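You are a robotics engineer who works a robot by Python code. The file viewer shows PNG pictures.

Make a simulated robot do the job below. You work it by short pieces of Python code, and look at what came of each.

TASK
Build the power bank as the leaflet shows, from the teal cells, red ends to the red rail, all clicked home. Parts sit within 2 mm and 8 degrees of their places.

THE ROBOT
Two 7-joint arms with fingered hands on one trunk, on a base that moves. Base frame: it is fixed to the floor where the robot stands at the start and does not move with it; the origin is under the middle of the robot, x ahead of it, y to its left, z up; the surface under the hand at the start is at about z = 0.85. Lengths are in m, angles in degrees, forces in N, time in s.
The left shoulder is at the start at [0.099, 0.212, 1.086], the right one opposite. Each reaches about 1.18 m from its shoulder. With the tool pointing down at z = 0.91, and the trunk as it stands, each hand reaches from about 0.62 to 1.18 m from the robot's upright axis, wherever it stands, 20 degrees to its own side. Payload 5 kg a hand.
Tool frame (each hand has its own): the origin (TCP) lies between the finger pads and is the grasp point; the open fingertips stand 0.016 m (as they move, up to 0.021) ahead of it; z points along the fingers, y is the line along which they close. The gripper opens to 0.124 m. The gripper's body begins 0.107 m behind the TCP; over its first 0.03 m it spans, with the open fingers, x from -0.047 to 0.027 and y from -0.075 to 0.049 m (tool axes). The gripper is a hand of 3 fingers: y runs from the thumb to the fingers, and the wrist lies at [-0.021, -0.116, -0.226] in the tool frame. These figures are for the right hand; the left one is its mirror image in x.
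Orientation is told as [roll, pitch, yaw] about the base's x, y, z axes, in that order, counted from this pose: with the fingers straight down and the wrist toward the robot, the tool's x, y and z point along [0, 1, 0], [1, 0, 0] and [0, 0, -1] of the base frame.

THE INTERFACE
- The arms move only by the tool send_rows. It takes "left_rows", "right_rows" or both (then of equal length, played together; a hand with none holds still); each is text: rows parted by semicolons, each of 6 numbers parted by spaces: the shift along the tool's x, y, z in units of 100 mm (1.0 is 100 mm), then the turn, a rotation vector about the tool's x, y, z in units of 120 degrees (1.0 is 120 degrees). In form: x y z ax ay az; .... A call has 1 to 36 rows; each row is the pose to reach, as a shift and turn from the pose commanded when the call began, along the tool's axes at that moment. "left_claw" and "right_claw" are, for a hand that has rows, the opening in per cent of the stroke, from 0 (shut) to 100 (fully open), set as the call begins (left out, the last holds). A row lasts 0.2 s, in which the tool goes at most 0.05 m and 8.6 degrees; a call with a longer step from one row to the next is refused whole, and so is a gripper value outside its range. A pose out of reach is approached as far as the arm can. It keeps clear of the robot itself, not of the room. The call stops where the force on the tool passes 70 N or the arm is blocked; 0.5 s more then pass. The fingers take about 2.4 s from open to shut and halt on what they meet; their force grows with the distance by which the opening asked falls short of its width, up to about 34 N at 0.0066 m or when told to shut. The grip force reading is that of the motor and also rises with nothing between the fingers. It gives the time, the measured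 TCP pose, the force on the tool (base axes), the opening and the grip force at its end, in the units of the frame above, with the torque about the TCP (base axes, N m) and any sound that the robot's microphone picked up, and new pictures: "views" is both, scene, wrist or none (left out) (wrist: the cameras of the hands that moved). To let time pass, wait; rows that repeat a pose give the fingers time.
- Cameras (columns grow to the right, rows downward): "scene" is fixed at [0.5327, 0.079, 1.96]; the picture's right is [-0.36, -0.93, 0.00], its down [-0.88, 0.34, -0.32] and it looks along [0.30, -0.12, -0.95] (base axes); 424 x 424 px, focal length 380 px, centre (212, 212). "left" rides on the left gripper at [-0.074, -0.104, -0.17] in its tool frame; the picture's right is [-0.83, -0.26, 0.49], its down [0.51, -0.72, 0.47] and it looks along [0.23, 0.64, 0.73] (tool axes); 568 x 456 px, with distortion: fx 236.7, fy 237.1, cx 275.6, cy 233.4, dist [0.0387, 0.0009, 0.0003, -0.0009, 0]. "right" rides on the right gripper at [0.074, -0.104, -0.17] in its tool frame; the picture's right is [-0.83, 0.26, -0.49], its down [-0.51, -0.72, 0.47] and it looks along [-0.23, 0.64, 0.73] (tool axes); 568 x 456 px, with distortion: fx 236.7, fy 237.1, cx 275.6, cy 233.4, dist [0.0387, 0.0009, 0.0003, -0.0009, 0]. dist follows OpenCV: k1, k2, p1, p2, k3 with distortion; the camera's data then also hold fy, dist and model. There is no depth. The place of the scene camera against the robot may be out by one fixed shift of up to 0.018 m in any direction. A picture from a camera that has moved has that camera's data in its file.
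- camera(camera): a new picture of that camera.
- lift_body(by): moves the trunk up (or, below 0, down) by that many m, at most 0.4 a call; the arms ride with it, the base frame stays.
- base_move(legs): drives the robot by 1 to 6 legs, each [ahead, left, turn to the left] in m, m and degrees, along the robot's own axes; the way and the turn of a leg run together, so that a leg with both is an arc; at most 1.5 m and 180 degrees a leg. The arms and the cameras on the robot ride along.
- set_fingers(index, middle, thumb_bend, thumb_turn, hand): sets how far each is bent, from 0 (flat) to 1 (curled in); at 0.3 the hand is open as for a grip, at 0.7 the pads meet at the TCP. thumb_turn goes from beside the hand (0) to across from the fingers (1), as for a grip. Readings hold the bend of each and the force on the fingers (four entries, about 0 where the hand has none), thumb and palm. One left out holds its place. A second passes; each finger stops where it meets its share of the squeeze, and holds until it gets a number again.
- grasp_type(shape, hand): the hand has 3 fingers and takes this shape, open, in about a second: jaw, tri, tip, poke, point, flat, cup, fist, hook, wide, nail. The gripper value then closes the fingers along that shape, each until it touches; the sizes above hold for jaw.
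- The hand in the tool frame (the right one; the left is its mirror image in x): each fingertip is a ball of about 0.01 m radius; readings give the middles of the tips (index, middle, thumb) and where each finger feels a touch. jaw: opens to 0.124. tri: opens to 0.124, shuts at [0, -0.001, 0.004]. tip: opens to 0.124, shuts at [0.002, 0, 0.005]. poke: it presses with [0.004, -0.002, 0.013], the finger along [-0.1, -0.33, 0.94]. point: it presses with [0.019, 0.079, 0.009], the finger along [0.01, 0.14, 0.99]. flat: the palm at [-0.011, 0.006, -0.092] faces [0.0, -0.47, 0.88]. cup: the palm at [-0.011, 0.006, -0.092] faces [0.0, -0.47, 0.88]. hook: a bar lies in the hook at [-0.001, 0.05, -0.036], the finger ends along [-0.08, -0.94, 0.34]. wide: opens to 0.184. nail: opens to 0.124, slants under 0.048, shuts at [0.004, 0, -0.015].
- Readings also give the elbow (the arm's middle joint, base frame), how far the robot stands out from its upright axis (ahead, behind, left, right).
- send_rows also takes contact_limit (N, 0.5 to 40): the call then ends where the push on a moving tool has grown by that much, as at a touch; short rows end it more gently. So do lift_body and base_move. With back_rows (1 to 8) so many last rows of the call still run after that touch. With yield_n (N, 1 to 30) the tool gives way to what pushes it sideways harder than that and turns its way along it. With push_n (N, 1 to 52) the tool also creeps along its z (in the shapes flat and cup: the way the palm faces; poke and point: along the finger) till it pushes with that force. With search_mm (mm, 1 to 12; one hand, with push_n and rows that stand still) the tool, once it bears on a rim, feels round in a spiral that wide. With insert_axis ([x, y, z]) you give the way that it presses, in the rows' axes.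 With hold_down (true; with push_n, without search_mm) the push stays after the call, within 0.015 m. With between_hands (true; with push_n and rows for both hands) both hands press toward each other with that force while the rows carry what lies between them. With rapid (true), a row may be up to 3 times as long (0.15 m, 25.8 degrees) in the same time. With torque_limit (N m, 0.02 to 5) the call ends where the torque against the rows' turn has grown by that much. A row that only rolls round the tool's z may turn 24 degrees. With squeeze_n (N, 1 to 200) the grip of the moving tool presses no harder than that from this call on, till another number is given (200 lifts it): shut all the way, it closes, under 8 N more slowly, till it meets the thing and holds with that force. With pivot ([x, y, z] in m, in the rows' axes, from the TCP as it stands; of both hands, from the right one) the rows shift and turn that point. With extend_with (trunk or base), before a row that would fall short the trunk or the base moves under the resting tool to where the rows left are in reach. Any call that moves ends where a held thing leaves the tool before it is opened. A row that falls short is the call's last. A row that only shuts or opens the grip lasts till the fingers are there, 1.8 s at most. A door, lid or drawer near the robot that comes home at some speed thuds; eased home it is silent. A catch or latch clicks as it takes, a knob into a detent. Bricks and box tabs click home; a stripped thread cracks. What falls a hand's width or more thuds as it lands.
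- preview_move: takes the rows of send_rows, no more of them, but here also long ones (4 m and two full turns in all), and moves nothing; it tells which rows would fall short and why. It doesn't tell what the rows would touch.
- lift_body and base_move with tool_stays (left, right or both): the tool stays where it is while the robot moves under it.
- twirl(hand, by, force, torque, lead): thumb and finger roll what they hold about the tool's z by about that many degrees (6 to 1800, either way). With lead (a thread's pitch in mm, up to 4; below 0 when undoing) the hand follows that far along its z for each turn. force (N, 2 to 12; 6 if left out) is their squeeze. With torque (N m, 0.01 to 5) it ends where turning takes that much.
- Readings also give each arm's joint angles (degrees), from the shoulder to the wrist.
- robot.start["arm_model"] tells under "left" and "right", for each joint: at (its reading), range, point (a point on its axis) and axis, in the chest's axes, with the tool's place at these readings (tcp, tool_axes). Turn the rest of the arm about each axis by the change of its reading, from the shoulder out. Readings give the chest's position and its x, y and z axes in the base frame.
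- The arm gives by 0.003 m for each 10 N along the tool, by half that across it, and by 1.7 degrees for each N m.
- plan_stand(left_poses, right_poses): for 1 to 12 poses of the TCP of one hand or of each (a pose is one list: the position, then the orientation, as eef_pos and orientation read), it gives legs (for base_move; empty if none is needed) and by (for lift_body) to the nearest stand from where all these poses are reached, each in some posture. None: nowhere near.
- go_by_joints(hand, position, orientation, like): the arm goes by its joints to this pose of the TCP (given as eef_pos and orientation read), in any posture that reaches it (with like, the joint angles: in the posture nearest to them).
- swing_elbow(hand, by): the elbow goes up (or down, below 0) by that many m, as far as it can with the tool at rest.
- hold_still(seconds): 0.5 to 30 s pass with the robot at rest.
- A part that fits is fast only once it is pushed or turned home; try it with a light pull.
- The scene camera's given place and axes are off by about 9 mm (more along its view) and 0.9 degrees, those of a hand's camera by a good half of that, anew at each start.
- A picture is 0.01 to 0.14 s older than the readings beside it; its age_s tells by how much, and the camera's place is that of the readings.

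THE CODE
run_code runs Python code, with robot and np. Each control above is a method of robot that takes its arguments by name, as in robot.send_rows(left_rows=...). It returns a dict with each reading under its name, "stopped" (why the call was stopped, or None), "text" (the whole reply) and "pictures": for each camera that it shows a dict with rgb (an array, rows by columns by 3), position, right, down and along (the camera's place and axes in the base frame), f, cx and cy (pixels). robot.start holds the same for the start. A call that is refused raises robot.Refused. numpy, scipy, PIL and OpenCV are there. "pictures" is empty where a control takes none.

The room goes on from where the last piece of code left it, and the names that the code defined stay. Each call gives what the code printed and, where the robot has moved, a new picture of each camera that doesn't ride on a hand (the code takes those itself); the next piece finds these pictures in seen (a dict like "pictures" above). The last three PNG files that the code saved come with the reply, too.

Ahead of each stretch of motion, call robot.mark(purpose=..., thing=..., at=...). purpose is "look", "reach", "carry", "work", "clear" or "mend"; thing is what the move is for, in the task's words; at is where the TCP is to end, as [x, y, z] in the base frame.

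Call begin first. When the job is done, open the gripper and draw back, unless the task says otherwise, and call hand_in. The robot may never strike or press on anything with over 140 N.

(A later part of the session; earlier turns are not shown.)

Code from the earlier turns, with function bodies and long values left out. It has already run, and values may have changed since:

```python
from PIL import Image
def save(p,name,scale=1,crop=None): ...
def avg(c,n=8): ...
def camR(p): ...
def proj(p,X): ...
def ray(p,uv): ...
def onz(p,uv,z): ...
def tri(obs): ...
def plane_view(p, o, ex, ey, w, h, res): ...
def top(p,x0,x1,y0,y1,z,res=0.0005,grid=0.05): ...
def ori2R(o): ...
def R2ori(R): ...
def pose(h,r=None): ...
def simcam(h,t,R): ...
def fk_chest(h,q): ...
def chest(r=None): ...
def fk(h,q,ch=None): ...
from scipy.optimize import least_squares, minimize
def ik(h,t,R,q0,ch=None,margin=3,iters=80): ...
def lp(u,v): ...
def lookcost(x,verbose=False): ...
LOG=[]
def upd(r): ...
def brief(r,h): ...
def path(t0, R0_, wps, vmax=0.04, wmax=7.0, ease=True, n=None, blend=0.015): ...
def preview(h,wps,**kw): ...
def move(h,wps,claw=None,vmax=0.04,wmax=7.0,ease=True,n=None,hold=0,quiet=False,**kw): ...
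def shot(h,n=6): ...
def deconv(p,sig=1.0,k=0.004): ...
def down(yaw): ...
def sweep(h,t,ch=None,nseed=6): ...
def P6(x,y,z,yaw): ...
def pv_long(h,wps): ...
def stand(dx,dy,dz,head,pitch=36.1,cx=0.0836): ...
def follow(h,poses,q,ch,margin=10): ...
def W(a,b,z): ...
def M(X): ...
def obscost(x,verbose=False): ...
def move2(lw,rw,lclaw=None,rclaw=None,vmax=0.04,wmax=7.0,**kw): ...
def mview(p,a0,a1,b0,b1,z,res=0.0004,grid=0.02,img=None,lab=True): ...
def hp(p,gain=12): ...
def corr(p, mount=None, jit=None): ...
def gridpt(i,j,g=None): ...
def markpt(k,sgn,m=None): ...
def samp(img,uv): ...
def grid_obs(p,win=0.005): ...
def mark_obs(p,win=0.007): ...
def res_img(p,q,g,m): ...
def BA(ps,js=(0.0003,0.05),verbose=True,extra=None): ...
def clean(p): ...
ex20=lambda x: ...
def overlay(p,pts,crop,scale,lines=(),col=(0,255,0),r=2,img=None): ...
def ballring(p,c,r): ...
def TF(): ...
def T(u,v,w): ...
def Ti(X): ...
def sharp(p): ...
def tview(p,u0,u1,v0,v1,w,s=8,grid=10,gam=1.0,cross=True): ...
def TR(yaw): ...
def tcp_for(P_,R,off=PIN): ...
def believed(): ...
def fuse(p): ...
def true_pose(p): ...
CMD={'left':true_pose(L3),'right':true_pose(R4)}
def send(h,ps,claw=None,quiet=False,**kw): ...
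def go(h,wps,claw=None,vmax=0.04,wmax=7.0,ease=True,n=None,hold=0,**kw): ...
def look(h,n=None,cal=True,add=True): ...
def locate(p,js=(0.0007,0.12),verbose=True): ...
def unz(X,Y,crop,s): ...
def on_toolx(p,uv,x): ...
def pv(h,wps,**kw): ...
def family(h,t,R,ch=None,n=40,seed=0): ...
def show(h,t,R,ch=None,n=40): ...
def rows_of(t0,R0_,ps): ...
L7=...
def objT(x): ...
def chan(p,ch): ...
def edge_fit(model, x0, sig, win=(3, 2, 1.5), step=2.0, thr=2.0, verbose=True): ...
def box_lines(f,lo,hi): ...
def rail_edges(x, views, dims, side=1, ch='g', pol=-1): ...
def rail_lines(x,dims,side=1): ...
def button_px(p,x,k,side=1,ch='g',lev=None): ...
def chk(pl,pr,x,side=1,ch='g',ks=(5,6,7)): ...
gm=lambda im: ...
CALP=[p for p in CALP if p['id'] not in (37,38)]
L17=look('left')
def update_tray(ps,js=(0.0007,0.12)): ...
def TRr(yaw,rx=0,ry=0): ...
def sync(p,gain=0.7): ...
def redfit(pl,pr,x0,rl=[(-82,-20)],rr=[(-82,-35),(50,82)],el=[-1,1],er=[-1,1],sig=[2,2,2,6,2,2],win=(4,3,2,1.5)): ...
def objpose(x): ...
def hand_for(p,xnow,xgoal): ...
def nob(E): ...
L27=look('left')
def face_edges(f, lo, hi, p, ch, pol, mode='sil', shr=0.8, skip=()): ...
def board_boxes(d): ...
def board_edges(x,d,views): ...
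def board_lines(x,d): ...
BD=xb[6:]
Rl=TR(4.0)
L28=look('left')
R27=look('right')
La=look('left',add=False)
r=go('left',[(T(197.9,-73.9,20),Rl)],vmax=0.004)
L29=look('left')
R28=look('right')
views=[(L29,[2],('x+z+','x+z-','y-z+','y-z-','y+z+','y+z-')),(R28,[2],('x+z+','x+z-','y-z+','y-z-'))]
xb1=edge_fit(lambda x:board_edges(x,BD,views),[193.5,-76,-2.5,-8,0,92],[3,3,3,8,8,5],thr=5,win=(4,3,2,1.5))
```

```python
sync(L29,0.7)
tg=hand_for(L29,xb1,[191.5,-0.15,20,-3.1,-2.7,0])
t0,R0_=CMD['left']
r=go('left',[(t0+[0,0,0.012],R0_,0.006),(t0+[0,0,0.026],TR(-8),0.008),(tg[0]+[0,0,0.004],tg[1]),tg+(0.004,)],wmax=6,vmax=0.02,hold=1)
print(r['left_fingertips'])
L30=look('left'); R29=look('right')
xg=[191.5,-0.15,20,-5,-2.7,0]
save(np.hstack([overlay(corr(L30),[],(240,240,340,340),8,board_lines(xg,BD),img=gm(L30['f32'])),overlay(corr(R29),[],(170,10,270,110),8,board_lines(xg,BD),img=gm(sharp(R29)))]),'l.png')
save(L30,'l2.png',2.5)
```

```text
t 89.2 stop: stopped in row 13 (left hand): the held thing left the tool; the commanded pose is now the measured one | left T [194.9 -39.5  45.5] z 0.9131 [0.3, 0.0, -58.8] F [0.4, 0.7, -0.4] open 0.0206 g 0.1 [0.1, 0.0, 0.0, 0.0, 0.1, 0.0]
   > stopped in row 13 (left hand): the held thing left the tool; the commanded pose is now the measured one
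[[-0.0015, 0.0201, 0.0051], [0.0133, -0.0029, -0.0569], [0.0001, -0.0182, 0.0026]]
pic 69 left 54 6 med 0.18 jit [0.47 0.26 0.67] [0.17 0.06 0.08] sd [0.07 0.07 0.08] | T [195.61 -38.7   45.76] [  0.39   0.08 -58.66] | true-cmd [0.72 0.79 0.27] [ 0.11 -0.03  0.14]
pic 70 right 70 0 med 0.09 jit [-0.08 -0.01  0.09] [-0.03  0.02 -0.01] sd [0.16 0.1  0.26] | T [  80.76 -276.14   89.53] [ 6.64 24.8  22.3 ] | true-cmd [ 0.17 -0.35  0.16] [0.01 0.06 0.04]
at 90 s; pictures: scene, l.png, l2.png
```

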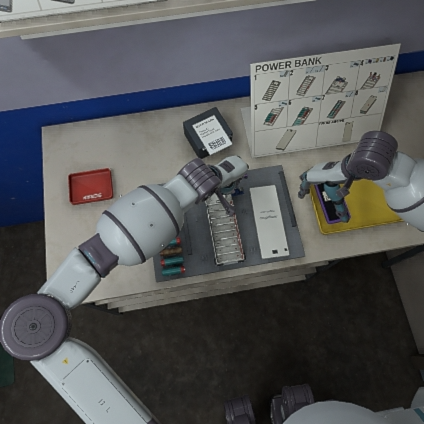

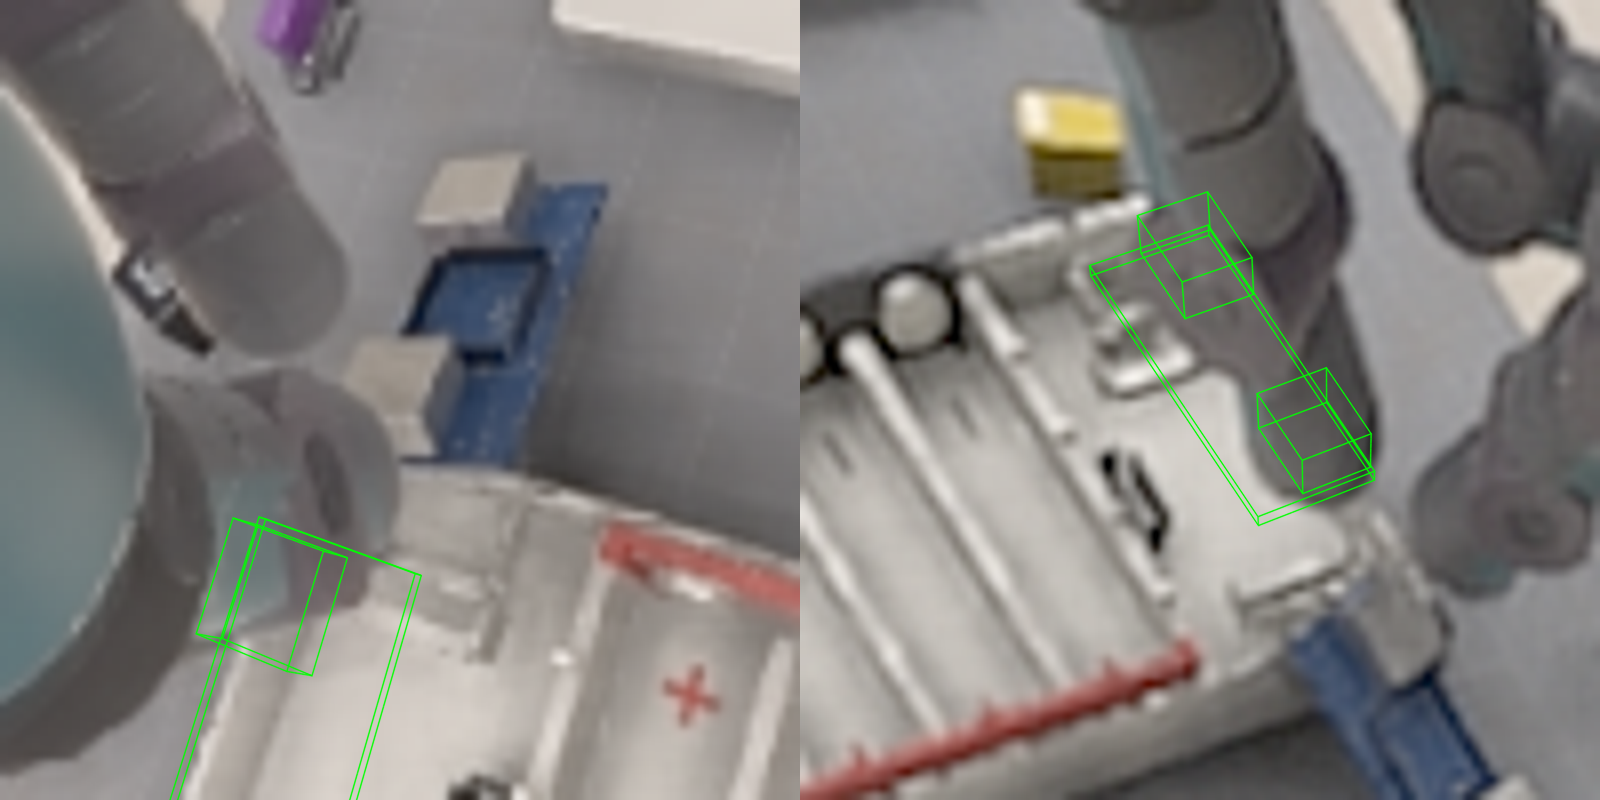

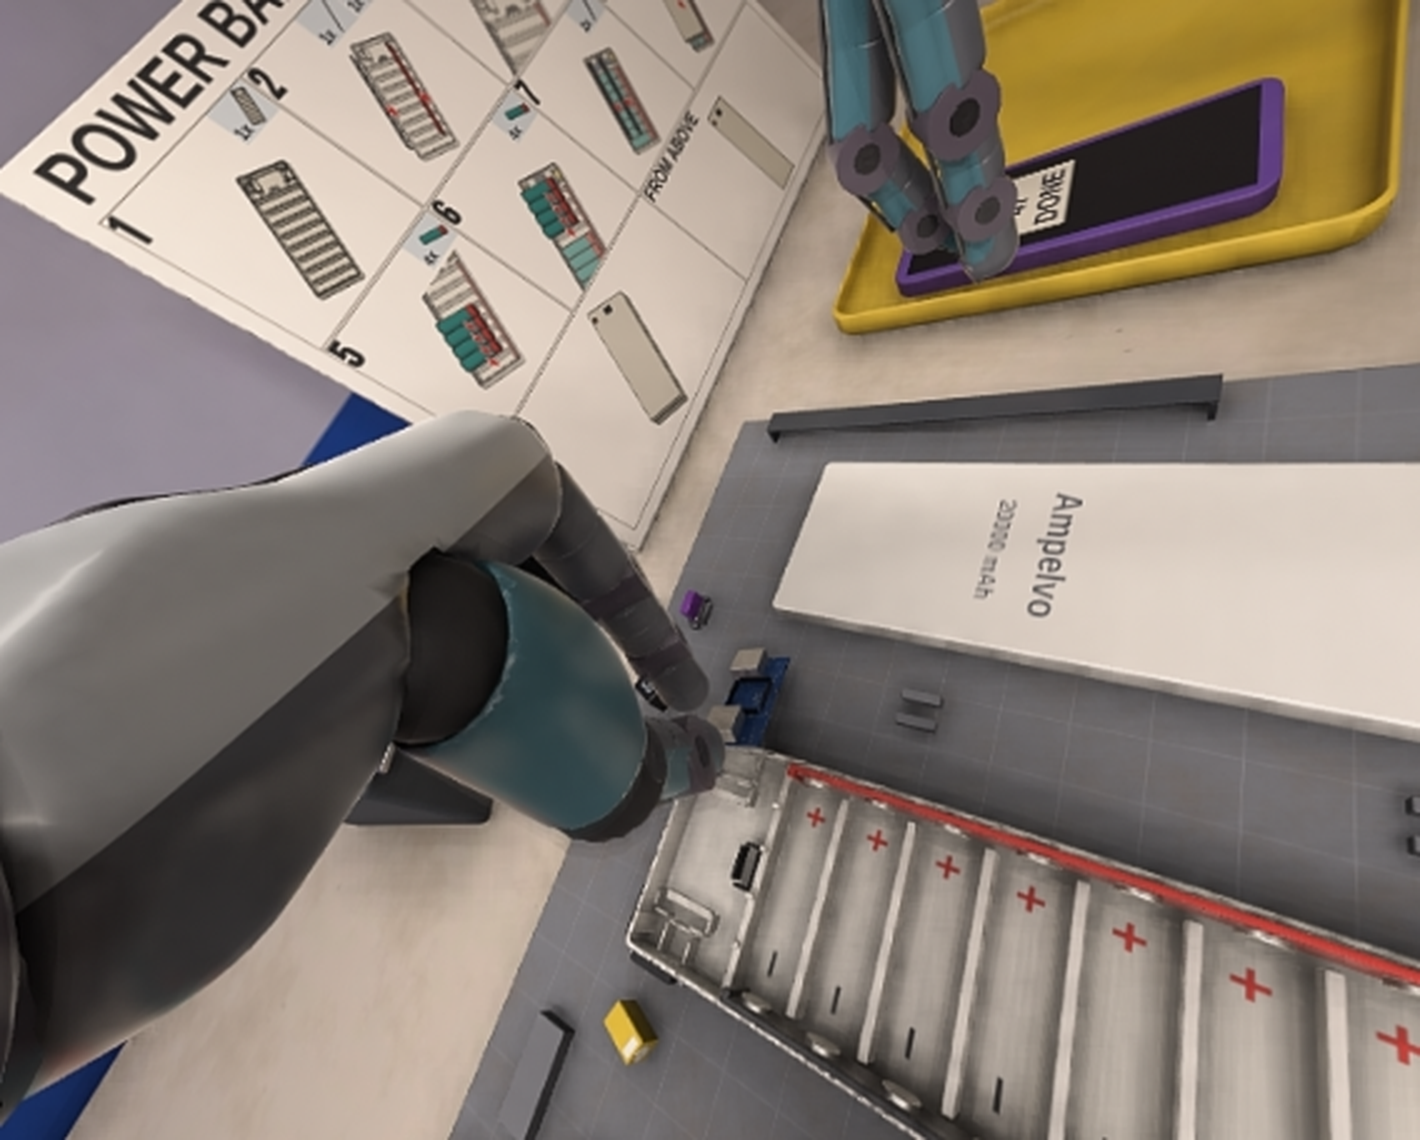

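```python
save(L30,'a.png',2)
save(R29,'b.png',2)
```

```text
at 90 s; pictures: a.png, b.png
```

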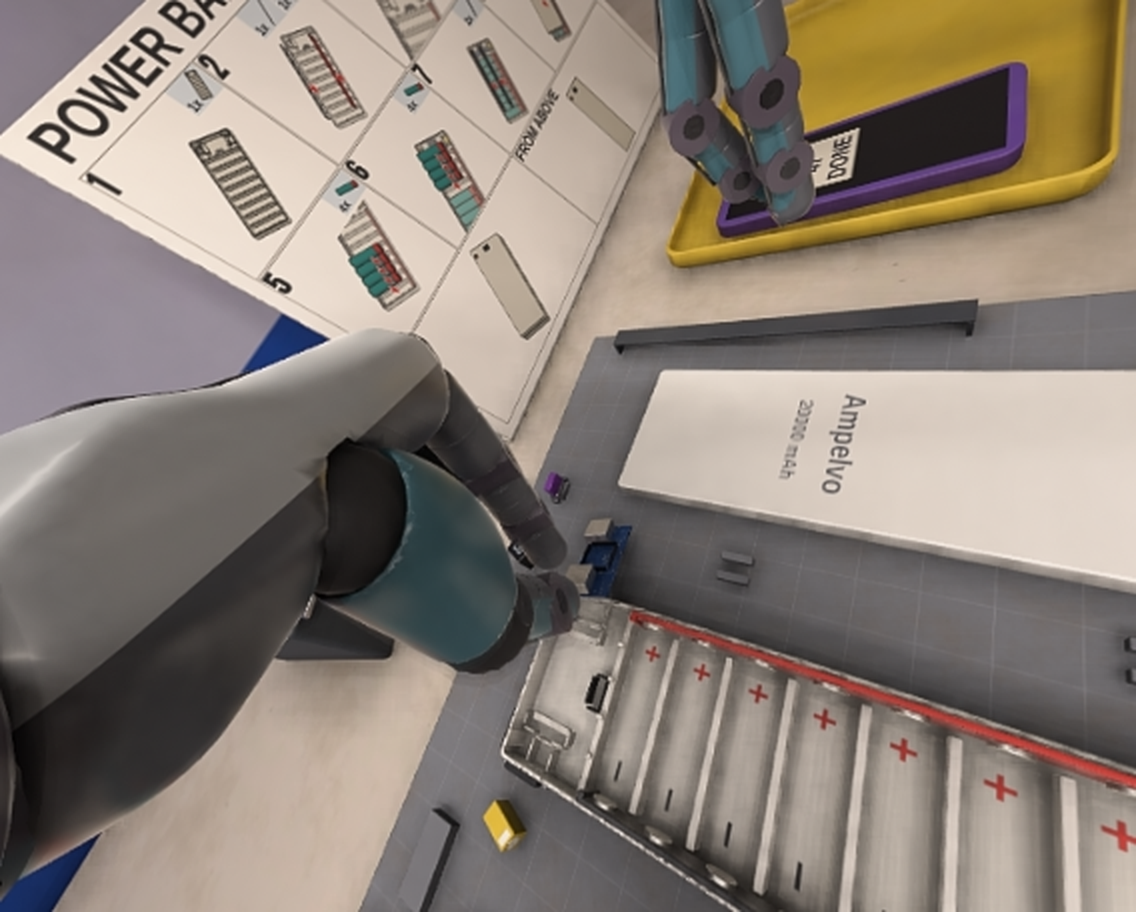

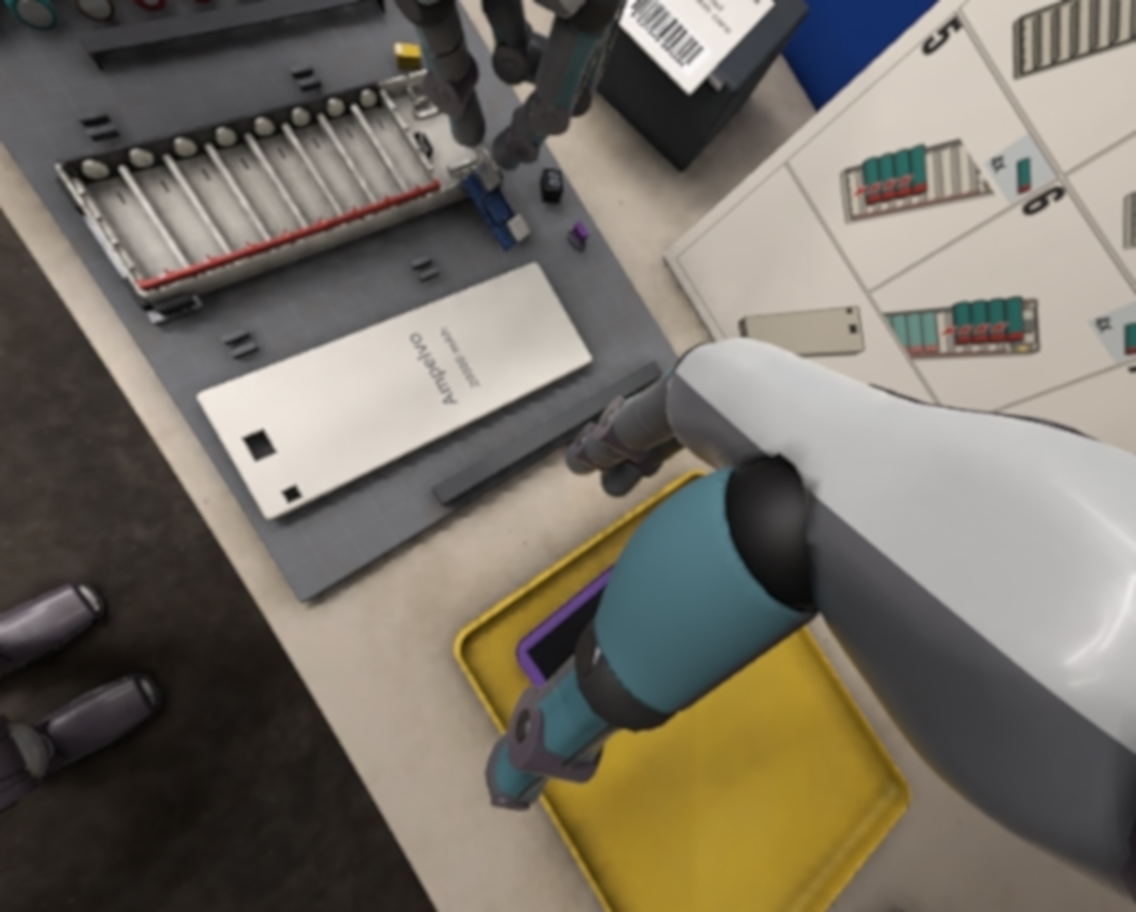

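```python
x0=np.array([195,-62,2,22,0,-3.])
for p,nm in ((L30,'a.png'),(R29,'b.png')):
    c=proj(corr(p),T(195,-62,2)); cr=(int(c[0]-40),int(c[1]-40),int(c[0]+40),int(c[1]+40))
    a=overlay(corr(p),[],cr,8,[],img=gm(sharp(p))); b=overlay(corr(p),[],cr,8,board_lines(x0,BD),img=gm(sharp(p)))
    Image.fromarray(np.hstack([a,b])).save(nm)
```

```text
at 90 s; pictures: a.png, b.png
```

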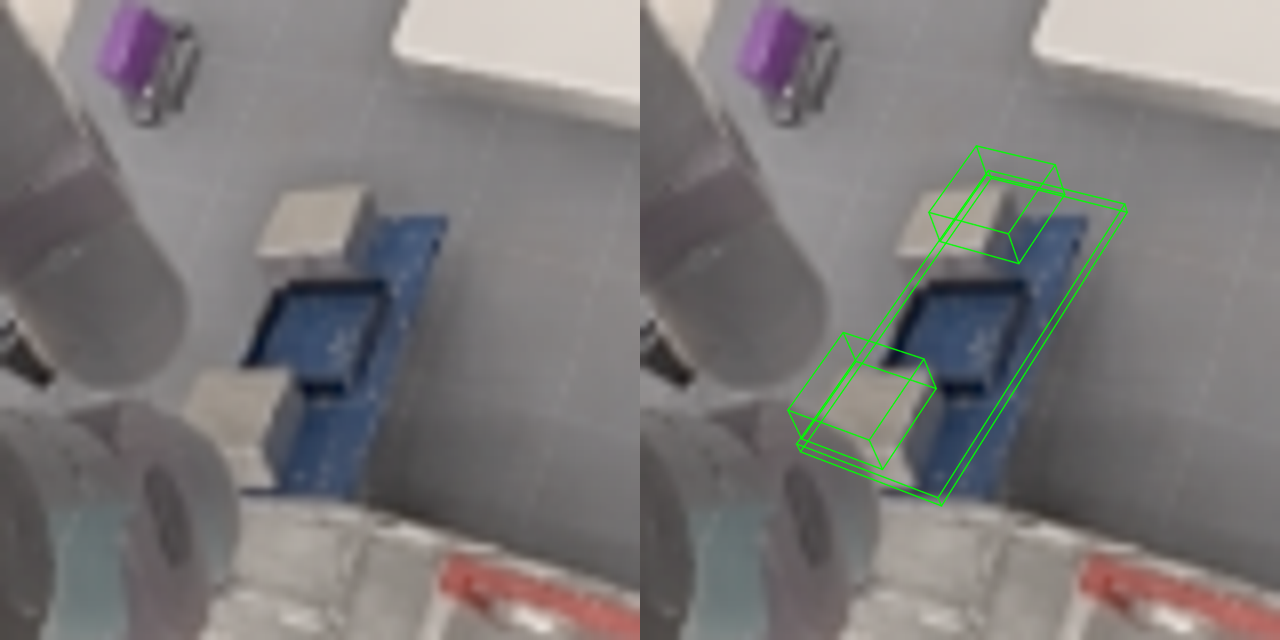

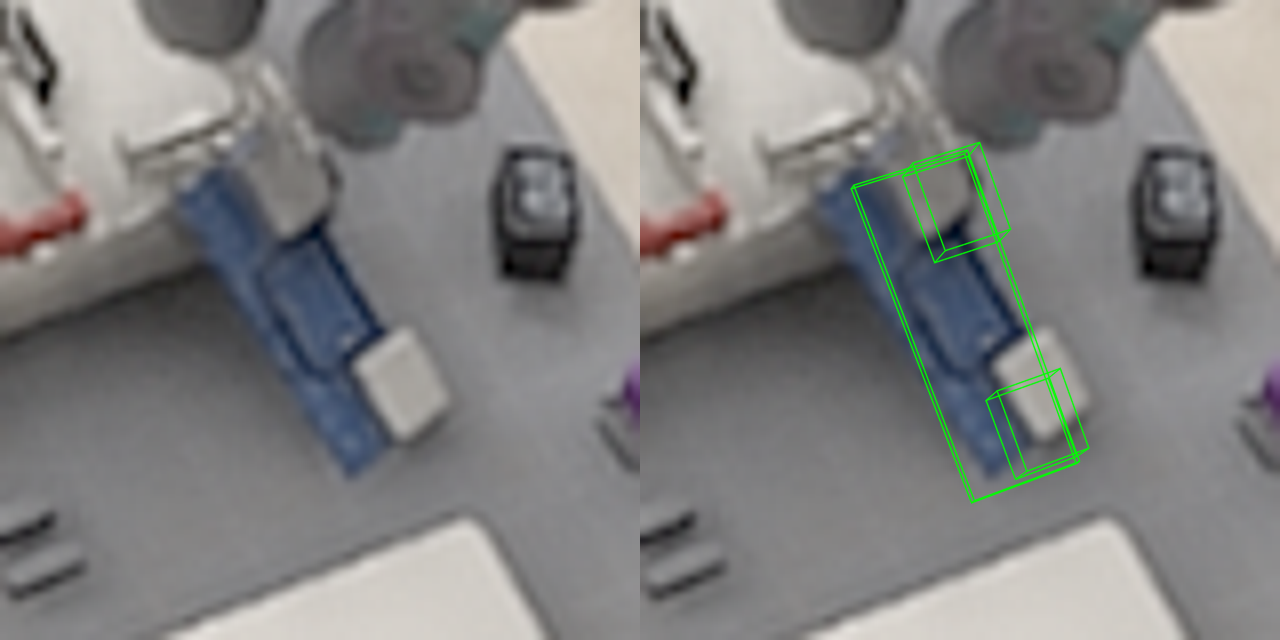

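```python
def crp(p,X,h=40):
    c=proj(corr(p),X); return (int(c[0]-h),int(c[1]-h),int(c[0]+h),int(c[1]+h))
def px(cr,s,xy): return (np.array(xy,float)+.5)/s-.5+np.array(cr[:2])
def ptfit(obs,x0,sig):
    Q={id(p):corr(p) for p,_,_ in obs}
    def fun(x):
        f=objT(x); return np.r_[np.concatenate([(proj(Q[id(p)],f(P_))-uv)/0.5 for p,P_,uv in obs]),(x-x0)/np.array(sig)]
    o=least_squares(fun,np.array(x0,float)); print(np.round(o.x,2),'res',np.round(o.fun[:-6]*.5,1)); return o.x
Wd,Ln,tt,hp_,uw,ud,ut,uf=BD
cL=crp(L30,T(195,-62,2)); cR=crp(R29,T(195,-62,2))
obs=[(L30,(-Wd/2,-Ln/2,tt),px(cL,8,(447,216))),(L30,(-Wd/2,Ln/2,tt),px(cL,8,(353,495))),
(L30,(uf-ud,-hp_-uw/2,ut),px(cL,8,(365,184))),(L30,(uf,-hp_-uw/2,ut),px(cL,8,(293,191))),(L30,(uf,-hp_+uw/2,ut),px(cL,8,(258,253))),(L30,(uf-ud,-hp_+uw/2,ut),px(cL,8,(340,250))),
(L30,(uf-ud,hp_-uw/2,ut),px(cL,8,(290,368))),
(R29,(-Wd/2,Ln/2,tt),px(cR,8,(178,198))),(R29,(-Wd/2,-Ln/2,0),px(cR,8,(352,478))),
(R29,(uf-ud,-hp_+uw/2,ut),px(cR,8,(355,362))),(R29,(uf,-hp_+uw/2,ut),px(cR,8,(413,326))),(R29,(uf,-hp_-uw/2,ut),px(cR,8,(450,402)))]
xb=ptfit(obs,x0,[10,10,10,30,30,30])
xb=edge_fit(lambda x:board_edges(x,BD,[(L30,[2],()),(R29,[2],())]),xb,[1,1,1,4,4,4],win=(1.5,1.2))
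for p,nm,cr in ((L30,'a.png',cL),(R29,'b.png',cR)):
    a=overlay(corr(p),[],cr,8,[],img=gm(sharp(p))); b=overlay(corr(p),[],cr,8,board_lines(xb,BD),img=gm(sharp(p)))
    Image.fromarray(np.hstack([a,b])).save(nm)
f=objT(xb)
for s in (-1,1):
  for q in (-1,1): print(s,q,np.round(Ti(f((s*Wd/2,q*Ln/2,0))),1))
```

```text
[193.36 -58.48   3.88  27.78  -1.81  14.16] res [-0.5 -0.5 -0.7 -0.1  0.5  0.3 -1.  -0.  -0.1  0.1  0.5  0.1  0.9  0.3 -0.1 -0.8 -0.1  0.6  0.5  0.8 -0.5  0.1  0.1 -0.3]
x [192.79 -58.2    4.45  28.35  -0.1   15.87] 
sd [0.12 0.07 0.16 0.27 0.67 0.38]
69:4/0.34 69:7/0.09 69:18/0.24 69:2/-0.91 69:4/-0.31 69:4/-0.01 69:3/0.26 69:3/-0.30 70:3/0.21 70:7/0.27 70:21/-0.23 70:8/0.91 70:3/-0.38 70:3/-0.25 70:4/-0.41 70:4/0.03
-1 -1 [188.5 -82.4  -7.5]
-1 1 [176.4 -40.   16.3]
1 -1 [209.2 -76.4  -7.4]
1 1 [197.1 -34.   16.4]
at 90 s; pictures: a.png, b.png
```

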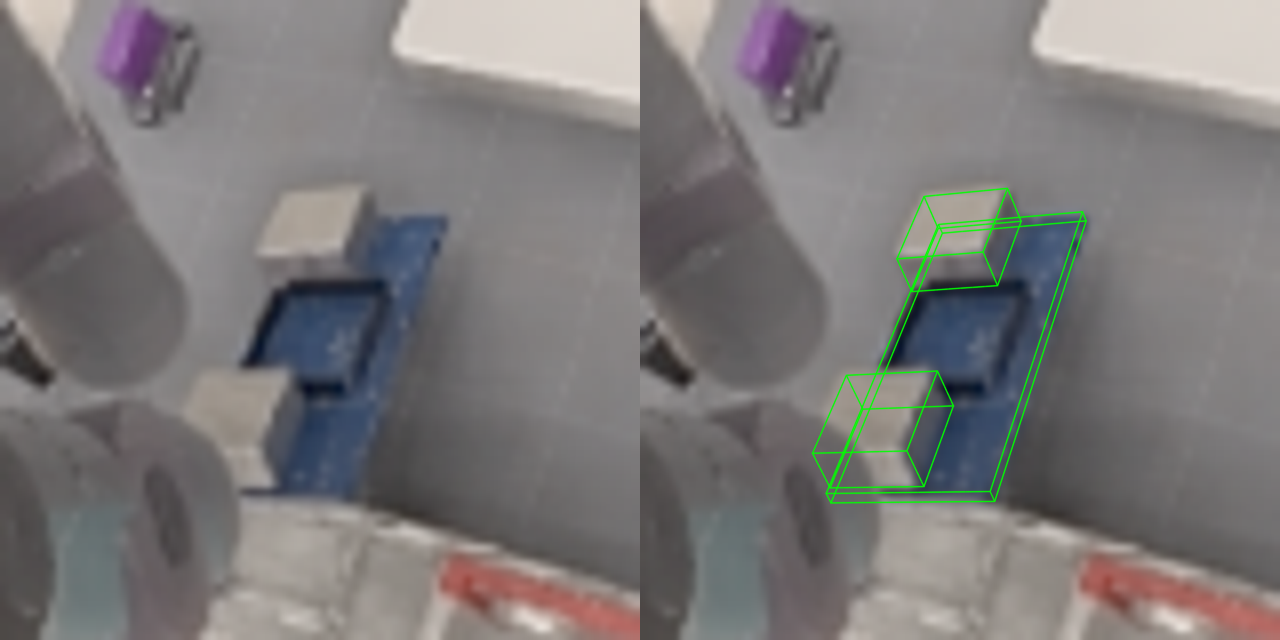

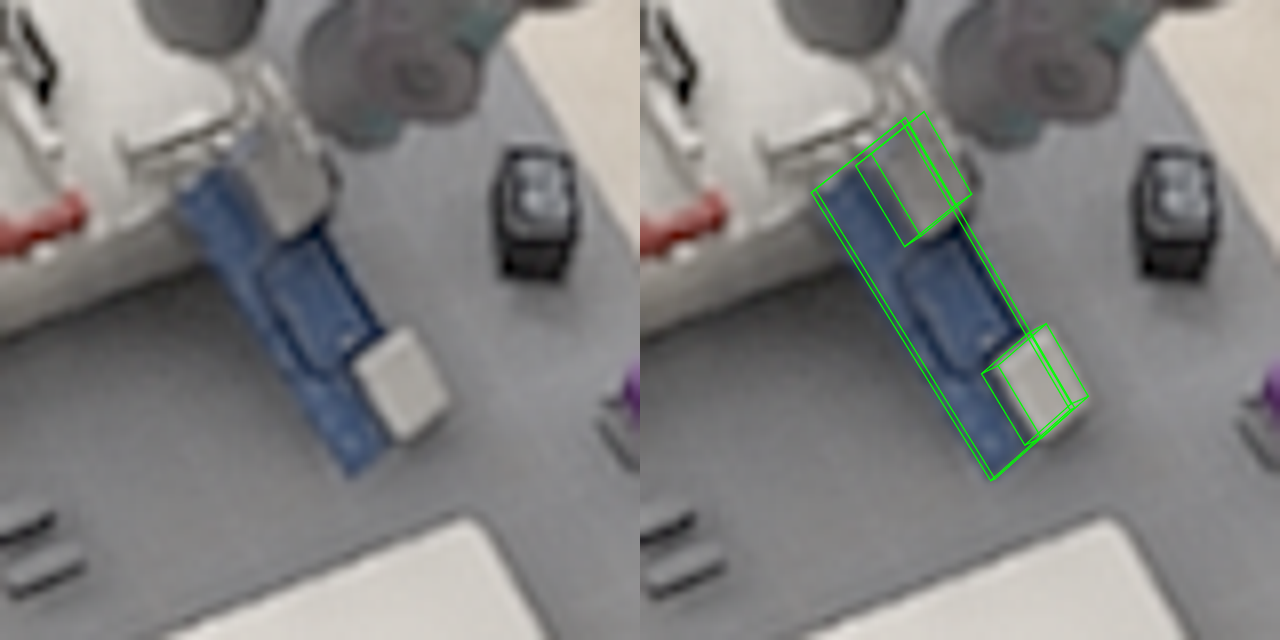

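```python
def tips_tool(r,h='left'):
    R=ori2R(r[h+'_orientation']); return (np.array(r[h+'_fingertips'])-np.array(r[h+'_eef_pos']))@R*1000
print([k for k in LOG[-1].keys()])
for i,r in enumerate(LOG[-22:]):
    try:
        print(len(LOG)-22+i,r['time_s'],np.round(Ti(r['left_eef_pos']),1),r['left_opening'],np.round(np.array(r['left_fingertips']),4).tolist(),r['left_ft_force'],r['stopped'])
    except Exception as e: print(i,e)
print([(p['id'],p['hand']) for p in CALP[-14:]])
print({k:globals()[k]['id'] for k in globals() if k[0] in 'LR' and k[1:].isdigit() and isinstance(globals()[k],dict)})
```

```text
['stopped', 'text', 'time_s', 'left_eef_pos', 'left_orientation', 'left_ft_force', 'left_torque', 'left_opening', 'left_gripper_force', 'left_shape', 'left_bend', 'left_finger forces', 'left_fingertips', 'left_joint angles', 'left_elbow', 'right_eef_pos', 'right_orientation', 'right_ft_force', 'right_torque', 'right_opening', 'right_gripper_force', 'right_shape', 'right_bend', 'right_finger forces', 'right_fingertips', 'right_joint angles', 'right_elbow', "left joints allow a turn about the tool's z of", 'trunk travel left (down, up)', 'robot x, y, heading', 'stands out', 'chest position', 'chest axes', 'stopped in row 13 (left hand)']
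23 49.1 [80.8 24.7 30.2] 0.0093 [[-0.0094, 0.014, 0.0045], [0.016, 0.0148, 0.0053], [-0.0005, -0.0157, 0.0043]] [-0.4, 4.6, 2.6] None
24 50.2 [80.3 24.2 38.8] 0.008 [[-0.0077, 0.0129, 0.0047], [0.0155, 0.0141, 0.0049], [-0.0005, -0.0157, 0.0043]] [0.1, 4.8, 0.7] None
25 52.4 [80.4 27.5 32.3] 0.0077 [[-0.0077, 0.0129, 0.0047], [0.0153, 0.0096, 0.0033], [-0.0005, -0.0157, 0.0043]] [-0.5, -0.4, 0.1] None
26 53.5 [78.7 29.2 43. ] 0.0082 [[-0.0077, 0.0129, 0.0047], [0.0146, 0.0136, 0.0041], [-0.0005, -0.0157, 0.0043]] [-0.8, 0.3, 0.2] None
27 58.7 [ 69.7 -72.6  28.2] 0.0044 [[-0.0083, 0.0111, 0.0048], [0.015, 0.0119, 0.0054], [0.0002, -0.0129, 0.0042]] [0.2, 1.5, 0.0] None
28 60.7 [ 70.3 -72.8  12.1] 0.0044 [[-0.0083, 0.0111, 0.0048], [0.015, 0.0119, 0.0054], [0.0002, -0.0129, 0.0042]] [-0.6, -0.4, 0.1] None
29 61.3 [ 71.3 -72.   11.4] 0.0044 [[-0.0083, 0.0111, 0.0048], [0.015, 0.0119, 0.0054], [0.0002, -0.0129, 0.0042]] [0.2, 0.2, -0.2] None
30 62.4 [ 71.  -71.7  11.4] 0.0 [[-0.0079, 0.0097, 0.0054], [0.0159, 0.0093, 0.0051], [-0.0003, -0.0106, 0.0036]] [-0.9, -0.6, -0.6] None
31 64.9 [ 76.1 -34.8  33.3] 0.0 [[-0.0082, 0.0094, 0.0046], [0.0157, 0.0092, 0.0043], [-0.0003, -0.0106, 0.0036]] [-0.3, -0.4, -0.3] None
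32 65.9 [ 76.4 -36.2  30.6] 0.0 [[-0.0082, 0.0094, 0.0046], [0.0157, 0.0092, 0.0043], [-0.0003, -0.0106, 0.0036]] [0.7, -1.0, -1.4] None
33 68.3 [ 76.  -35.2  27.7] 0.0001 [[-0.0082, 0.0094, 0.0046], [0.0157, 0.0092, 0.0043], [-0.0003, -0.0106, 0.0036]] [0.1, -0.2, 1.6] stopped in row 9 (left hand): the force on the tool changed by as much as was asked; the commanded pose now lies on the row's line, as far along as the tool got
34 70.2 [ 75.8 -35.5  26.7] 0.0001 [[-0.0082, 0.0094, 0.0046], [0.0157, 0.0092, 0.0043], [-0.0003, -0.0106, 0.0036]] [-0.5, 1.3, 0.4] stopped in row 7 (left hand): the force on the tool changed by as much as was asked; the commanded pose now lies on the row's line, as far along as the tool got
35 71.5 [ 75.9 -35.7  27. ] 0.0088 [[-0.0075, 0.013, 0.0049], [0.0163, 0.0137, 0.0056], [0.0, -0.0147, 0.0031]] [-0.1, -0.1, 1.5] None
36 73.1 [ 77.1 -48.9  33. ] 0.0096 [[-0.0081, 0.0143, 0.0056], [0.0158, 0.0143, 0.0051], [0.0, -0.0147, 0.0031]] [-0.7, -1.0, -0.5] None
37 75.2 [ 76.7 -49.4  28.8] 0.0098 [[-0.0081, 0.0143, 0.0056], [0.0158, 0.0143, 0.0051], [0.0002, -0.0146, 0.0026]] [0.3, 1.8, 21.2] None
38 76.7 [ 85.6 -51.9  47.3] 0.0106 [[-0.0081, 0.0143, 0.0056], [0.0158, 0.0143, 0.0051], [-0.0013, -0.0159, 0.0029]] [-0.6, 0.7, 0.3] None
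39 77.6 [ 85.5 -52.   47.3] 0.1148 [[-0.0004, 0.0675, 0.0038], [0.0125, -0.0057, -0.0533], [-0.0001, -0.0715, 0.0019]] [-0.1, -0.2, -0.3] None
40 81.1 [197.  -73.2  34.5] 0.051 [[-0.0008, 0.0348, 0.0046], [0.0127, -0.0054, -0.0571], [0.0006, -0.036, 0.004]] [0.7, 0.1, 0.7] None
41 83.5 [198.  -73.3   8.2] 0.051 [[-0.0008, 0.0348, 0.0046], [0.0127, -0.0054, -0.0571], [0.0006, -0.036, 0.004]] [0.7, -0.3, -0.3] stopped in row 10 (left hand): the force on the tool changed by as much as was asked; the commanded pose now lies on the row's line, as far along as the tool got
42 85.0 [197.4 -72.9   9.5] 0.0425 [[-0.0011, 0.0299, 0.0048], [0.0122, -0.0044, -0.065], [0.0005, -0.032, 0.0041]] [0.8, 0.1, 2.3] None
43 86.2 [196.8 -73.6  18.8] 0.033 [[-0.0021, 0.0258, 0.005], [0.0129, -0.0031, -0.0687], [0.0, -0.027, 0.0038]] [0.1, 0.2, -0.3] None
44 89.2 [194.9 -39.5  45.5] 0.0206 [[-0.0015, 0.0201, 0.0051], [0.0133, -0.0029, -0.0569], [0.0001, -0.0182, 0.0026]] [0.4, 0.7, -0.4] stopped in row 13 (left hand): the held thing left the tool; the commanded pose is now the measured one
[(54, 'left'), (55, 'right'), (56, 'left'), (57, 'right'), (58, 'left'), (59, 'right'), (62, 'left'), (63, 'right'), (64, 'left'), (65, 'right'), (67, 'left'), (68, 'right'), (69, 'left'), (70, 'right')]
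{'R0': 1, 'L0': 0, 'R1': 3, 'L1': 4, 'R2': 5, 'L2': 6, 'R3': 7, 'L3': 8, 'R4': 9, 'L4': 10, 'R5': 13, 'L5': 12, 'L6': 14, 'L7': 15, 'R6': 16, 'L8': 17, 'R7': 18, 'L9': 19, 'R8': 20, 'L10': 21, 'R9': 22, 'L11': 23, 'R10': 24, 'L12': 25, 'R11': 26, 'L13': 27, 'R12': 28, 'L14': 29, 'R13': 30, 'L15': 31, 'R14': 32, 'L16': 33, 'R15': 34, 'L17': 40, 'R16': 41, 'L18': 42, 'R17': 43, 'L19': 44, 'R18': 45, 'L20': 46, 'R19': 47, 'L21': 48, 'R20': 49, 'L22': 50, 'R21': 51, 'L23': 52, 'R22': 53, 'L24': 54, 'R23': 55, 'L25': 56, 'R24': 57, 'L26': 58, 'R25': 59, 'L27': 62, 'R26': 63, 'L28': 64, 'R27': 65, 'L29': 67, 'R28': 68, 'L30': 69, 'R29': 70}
at 90 s; pictures: none, as the robot has not moved
```

```python
for i,r in enumerate(LOG):
    if r.get('left_shape')=='nail' or r.get('right_shape')=='nail':
        print(i,r['time_s'],r['left_shape'],np.round(Ti(r['left_eef_pos']),1),r['left_orientation'],r['left_opening'],np.round(np.array(r['left_fingertips']),4).tolist(),r['left_bend'],r['left_ft_force'],r['stopped'])
ps=[globals()[k] for k in globals() if k[0] in 'L' and k[1:].isdigit() and isinstance(globals()[k],dict)]
for p in ps:
    if 'tips' in p: print(p['id'],np.round(np.array(p['tips'])*1000,1).tolist(), np.round(Ti(p['t']),1))
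print(LOG[-1]['text'])
```

```text
2 6.5 nail [139.3 334.2 231.7] [0.0, -0.1, -10.2] 0.1191 [[-0.0012, 0.0668, 0.0042], [0.0132, -0.0044, -0.0504], [0.0003, -0.0722, 0.002]] [0.32, 0.9, 0.3, 0.97] [-0.2, 0.2, -0.7] None
3 9.4 nail [120.7 119.5  94.7] [0.0, 0.0, -45.4] 0.0151 [[-0.0055, 0.0181, -0.0142], [0.0129, -0.0052, -0.0568], [-0.0032, -0.0188, -0.0161]] [0.73, 0.93, 0.5, 1.0] [0.5, 0.0, 0.4] None
4 12.0 nail [73.7 72.6 18.2] [-0.3, 0.0, -100.3] 0.0125 [[-0.0062, 0.0165, -0.0146], [0.0128, -0.0042, -0.0564], [-0.0028, -0.0173, -0.0159]] [0.73, 0.93, 0.5, 1.0] [0.2, 0.2, -1.2] None
5 13.7 nail [75.4 71.   3.2] [0.1, -0.1, -100.6] 0.0126 [[-0.0062, 0.0165, -0.0146], [0.0128, -0.0042, -0.0564], [-0.0028, -0.0173, -0.0159]] [0.73, 0.93, 0.5, 1.0] [-0.2, -0.6, 1.1] stopped in row 6 (left hand): the force on the tool changed by as much as was asked; the commanded pose now lies on the row's line, as far along as the tool got
6 14.9 nail [78.  72.1 39.3] [0.1, -0.1, -100.6] 0.0131 [[-0.0048, 0.0158, -0.0149], [0.0128, -0.0042, -0.0564], [-0.0028, -0.0173, -0.0159]] [0.73, 0.93, 0.5, 1.0] [0.1, 0.3, 0.1] None
10 [[-6.2, 16.5, -14.6], [12.8, -4.2, -56.4], [-2.8, -17.3, -15.9]] [75.3 71.3  2.7]
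12 [[-8.4, 13.8, 4.7], [16.0, 13.6, 5.7], [0.0, -15.4, 3.9]] [78.4 71.5 35.9]
14 [[-8.4, 13.8, 4.7], [16.0, 13.6, 5.7], [0.0, -15.4, 3.9]] [78.7 71.5 35.6]
15 [[-8.4, 13.8, 4.7], [16.0, 13.6, 5.7], [0.0, -15.4, 3.9]] [71.7 72.  31.6]
17 [[-8.4, 13.8, 4.7], [16.0, 13.6, 5.7], [0.0, -15.4, 3.9]] [72.5 75.6 10.1]
19 [[-9.0, 8.9, 5.3], [14.5, 10.0, 5.3], [-0.6, -11.1, 3.5]] [72.3 73.7  9.3]
21 [[-9.0, 8.9, 5.3], [15.6, 9.4, 5.1], [-0.6, -11.1, 3.5]] [77.8 38.1 32.5]
23 [[-9.0, 8.9, 5.3], [15.6, 9.4, 5.1], [-1.4, -10.3, 2.7]] [75.9 37.  31.7]
25 [[-9.0, 8.9, 5.3], [15.6, 9.4, 5.1], [-1.4, -10.3, 2.7]] [75.5 35.5 25.7]
27 [[-9.0, 8.9, 5.3], [15.6, 9.4, 5.1], [-1.0, -10.7, 3.5]] [76.5 37.1 25.4]
29 [[-9.1, 14.1, 4.4], [15.9, 13.8, 4.6], [-0.7, -15.9, 4.1]] [76.4 36.8 25.4]
31 [[-9.4, 14.0, 4.5], [15.6, 12.9, 3.6], [-0.5, -15.7, 4.3]] [78.3 24.5 30.3]
33 [[-9.4, 14.0, 4.5], [14.7, 11.8, 4.3], [-0.5, -15.7, 4.3]] [78.3 24.4 29.7]
40 [[-7.7, 12.9, 4.7], [14.6, 13.6, 4.1], [-0.5, -15.7, 4.3]] [79.  29.4 42.4]
42 [[-8.3, 11.1, 4.8], [15.0, 11.9, 5.4], [0.2, -12.9, 4.2]] [ 70.  -72.1  27.9]
44 [[-8.3, 11.1, 4.8], [15.0, 11.9, 5.4], [0.2, -12.9, 4.2]] [ 69.9 -72.4  12.1]
46 [[-7.9, 9.7, 5.4], [15.9, 9.3, 5.1], [-0.3, -10.6, 3.6]] [ 71.  -72.   10.8]
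48 [[-8.2, 9.4, 4.6], [15.7, 9.2, 4.3], [-0.3, -10.6, 3.6]] [ 75.3 -35.3  32.5]
50 [[-8.2, 9.4, 4.6], [15.7, 9.2, 4.3], [-0.3, -10.6, 3.6]] [ 76.4 -36.3  31.1]
52 [[-8.2, 9.4, 4.6], [15.7, 9.2, 4.3], [-0.3, -10.6, 3.6]] [ 75.3 -35.5  27.8]
54 [[-8.2, 9.4, 4.6], [15.7, 9.2, 4.3], [-0.3, -10.6, 3.6]] [ 76.1 -35.5  26.9]
56 [[-7.5, 13.0, 4.9], [16.3, 13.7, 5.6], [0.0, -14.7, 3.1]] [ 76.1 -35.7  27.2]
58 [[-8.1, 14.3, 5.6], [15.8, 14.3, 5.1], [0.2, -14.6, 2.6]] [ 76.6 -49.2  28.5]
62 [[-0.8, 34.8, 4.6], [12.7, -5.4, -57.1], [0.6, -36.0, 4.0]] [196.2 -72.5  34.4]
64 [[-0.8, 34.8, 4.6], [12.7, -5.4, -57.1], [0.6, -36.0, 4.0]] [198.2 -72.6   8.5]
67 [[-2.1, 25.8, 5.0], [12.9, -3.1, -68.7], [0.0, -27.0, 3.8]] [197.3 -74.6  18.4]
69 [[-1.5, 20.1, 5.1], [13.3, -2.9, -56.9], [0.1, -18.2, 2.6]] [195.2 -39.   45.1]
time_s: 89.2
left_eef_pos: [0.9198, -0.1259, 0.9131]
left_orientation: [0.3, 0.0, -58.8]
left_ft_force: [0.4, 0.7, -0.4]
left_torque: [0.03, -0.02, -0.04]
left_opening: 0.0206
left_gripper_force: 0.1
left_shape: tip
left_bend: [0.62, 0.93, 0.64, 1.0]
left_finger forces: [0.1, 0.0, 0.0, 0.0, 0.1, 0.0]
left_fingertips: [[-0.0015, 0.0201, 0.0051], [0.0133, -0.0029, -0.0569], [0.0001, -0.0182, 0.0026]]
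left_joint angles: [144.3, 38.1, -108.1, 98.6, 95.1, -44.9, 12.6]
left_elbow: [0.6758, 0.3735, 1.1967]
right_eef_pos: [0.7646, -0.3387, 0.9567]
right_orientation: [6.6, 24.8, 22.3]
right_ft_force: [-0.6, -1.0, 0.7]
right_torque: [0.03, 0.01, 0.01]
right_opening: 0.1236
right_gripper_force: 0.2
right_shape: jaw
right_bend: [0.3, 0.3, 0.3, 0.97]
right_finger forces: [0.0, 0.0, 0.0, 0.0, 0.0, 0.0]
right_fingertips: [[0.0091, 0.0708, 0.0035], [-0.0163, 0.072, 0.0048], [0.0004, -0.0727, 0.0011]]
right_joint angles: [116.0, 49.7, -61.0, 104.0, -90.7, 98.6, -156.5]
right_elbow: [0.4404, -0.6318, 1.04]
left joints allow a turn about the tool's z of: [170.0, -170.0]
trunk travel left (down, up): [-0.272, 0.291]
robot x, y, heading: [0.1158, -0.012, -10.5]
stands out: [0.865, 0.298, 0.568, 0.651]
chest position: [0.199, -0.0253, 1.0954]
chest axes: [[0.7936, -0.1431, -0.5914], [0.1781, 0.984, 0.0009], [0.5818, -0.106, 0.8064]]
stopped in row 13 (left hand): the held thing left the tool; the commanded pose is now the measured one
at 90 s; pictures: none, as the robot has not moved
```

```python
ims=[]
for p in (L30,L29,L27):
    c=proj(corr(p),T(188,0,4)); print(p['id'],c, np.round(Ti(corr(p)['position'])))
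p=L30
c=proj(corr(p),T(188,0,4)); cr=(int(c[0]-50),int(c[1]-55),int(c[0]+50),int(c[1]+55))
a=overlay(corr(p),[],cr,9,[],img=deconv(p)); Image.fromarray(a).save('a.png')
Image.fromarray(tview(L17,160,215,-45,45,4,s=12,cross=False)).save('b.png')
Image.fromarray(tview(L7,160,215,-45,45,4,s=12,cross=False)).save('c.png')
```

```text
69 [285.1445 339.9897] [ 72. -14. 219.]
67 [217.1632 329.2105] [ 102. -156.  193.]
62 [228.1082 332.0528] [  99. -151.  209.]
Traceback (most recent call last):
  File "code76", line 7, in <module>
    a=overlay(corr(p),[],cr,9,[],img=deconv(p)); Image.fromarray(a).save('a.png')
  File "code21", line 10, in overlay
    im=np.array(Image.fromarray(p['rgb'] if img is None else img).crop(crop).resize((int((x1-x0)*scale),int((y1-y0)*scale)),Image.BICUBIC))
                ~~~~~~~~~~~~~~~^^^^^^^^^^^^^^^^^^^^^^^^^^^^^^^^^^
AttributeError: 'dict' object has no attribute '__array_interface__'
at 90 s; pictures: none, as the robot has not moved
```

```python
p=L30
a=overlay(corr(p),[],cr,9,[],img=sharp(p)); Image.fromarray(a).save('a.png')
Image.fromarray(tview(L17,160,215,-45,45,4,s=12,cross=False)).save('b.png')
Image.fromarray(tview(L7,160,215,-45,45,4,s=12,cross=False)).save('c.png')
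```

```text
at 90 s; pictures: a.png, b.png, c.png
```

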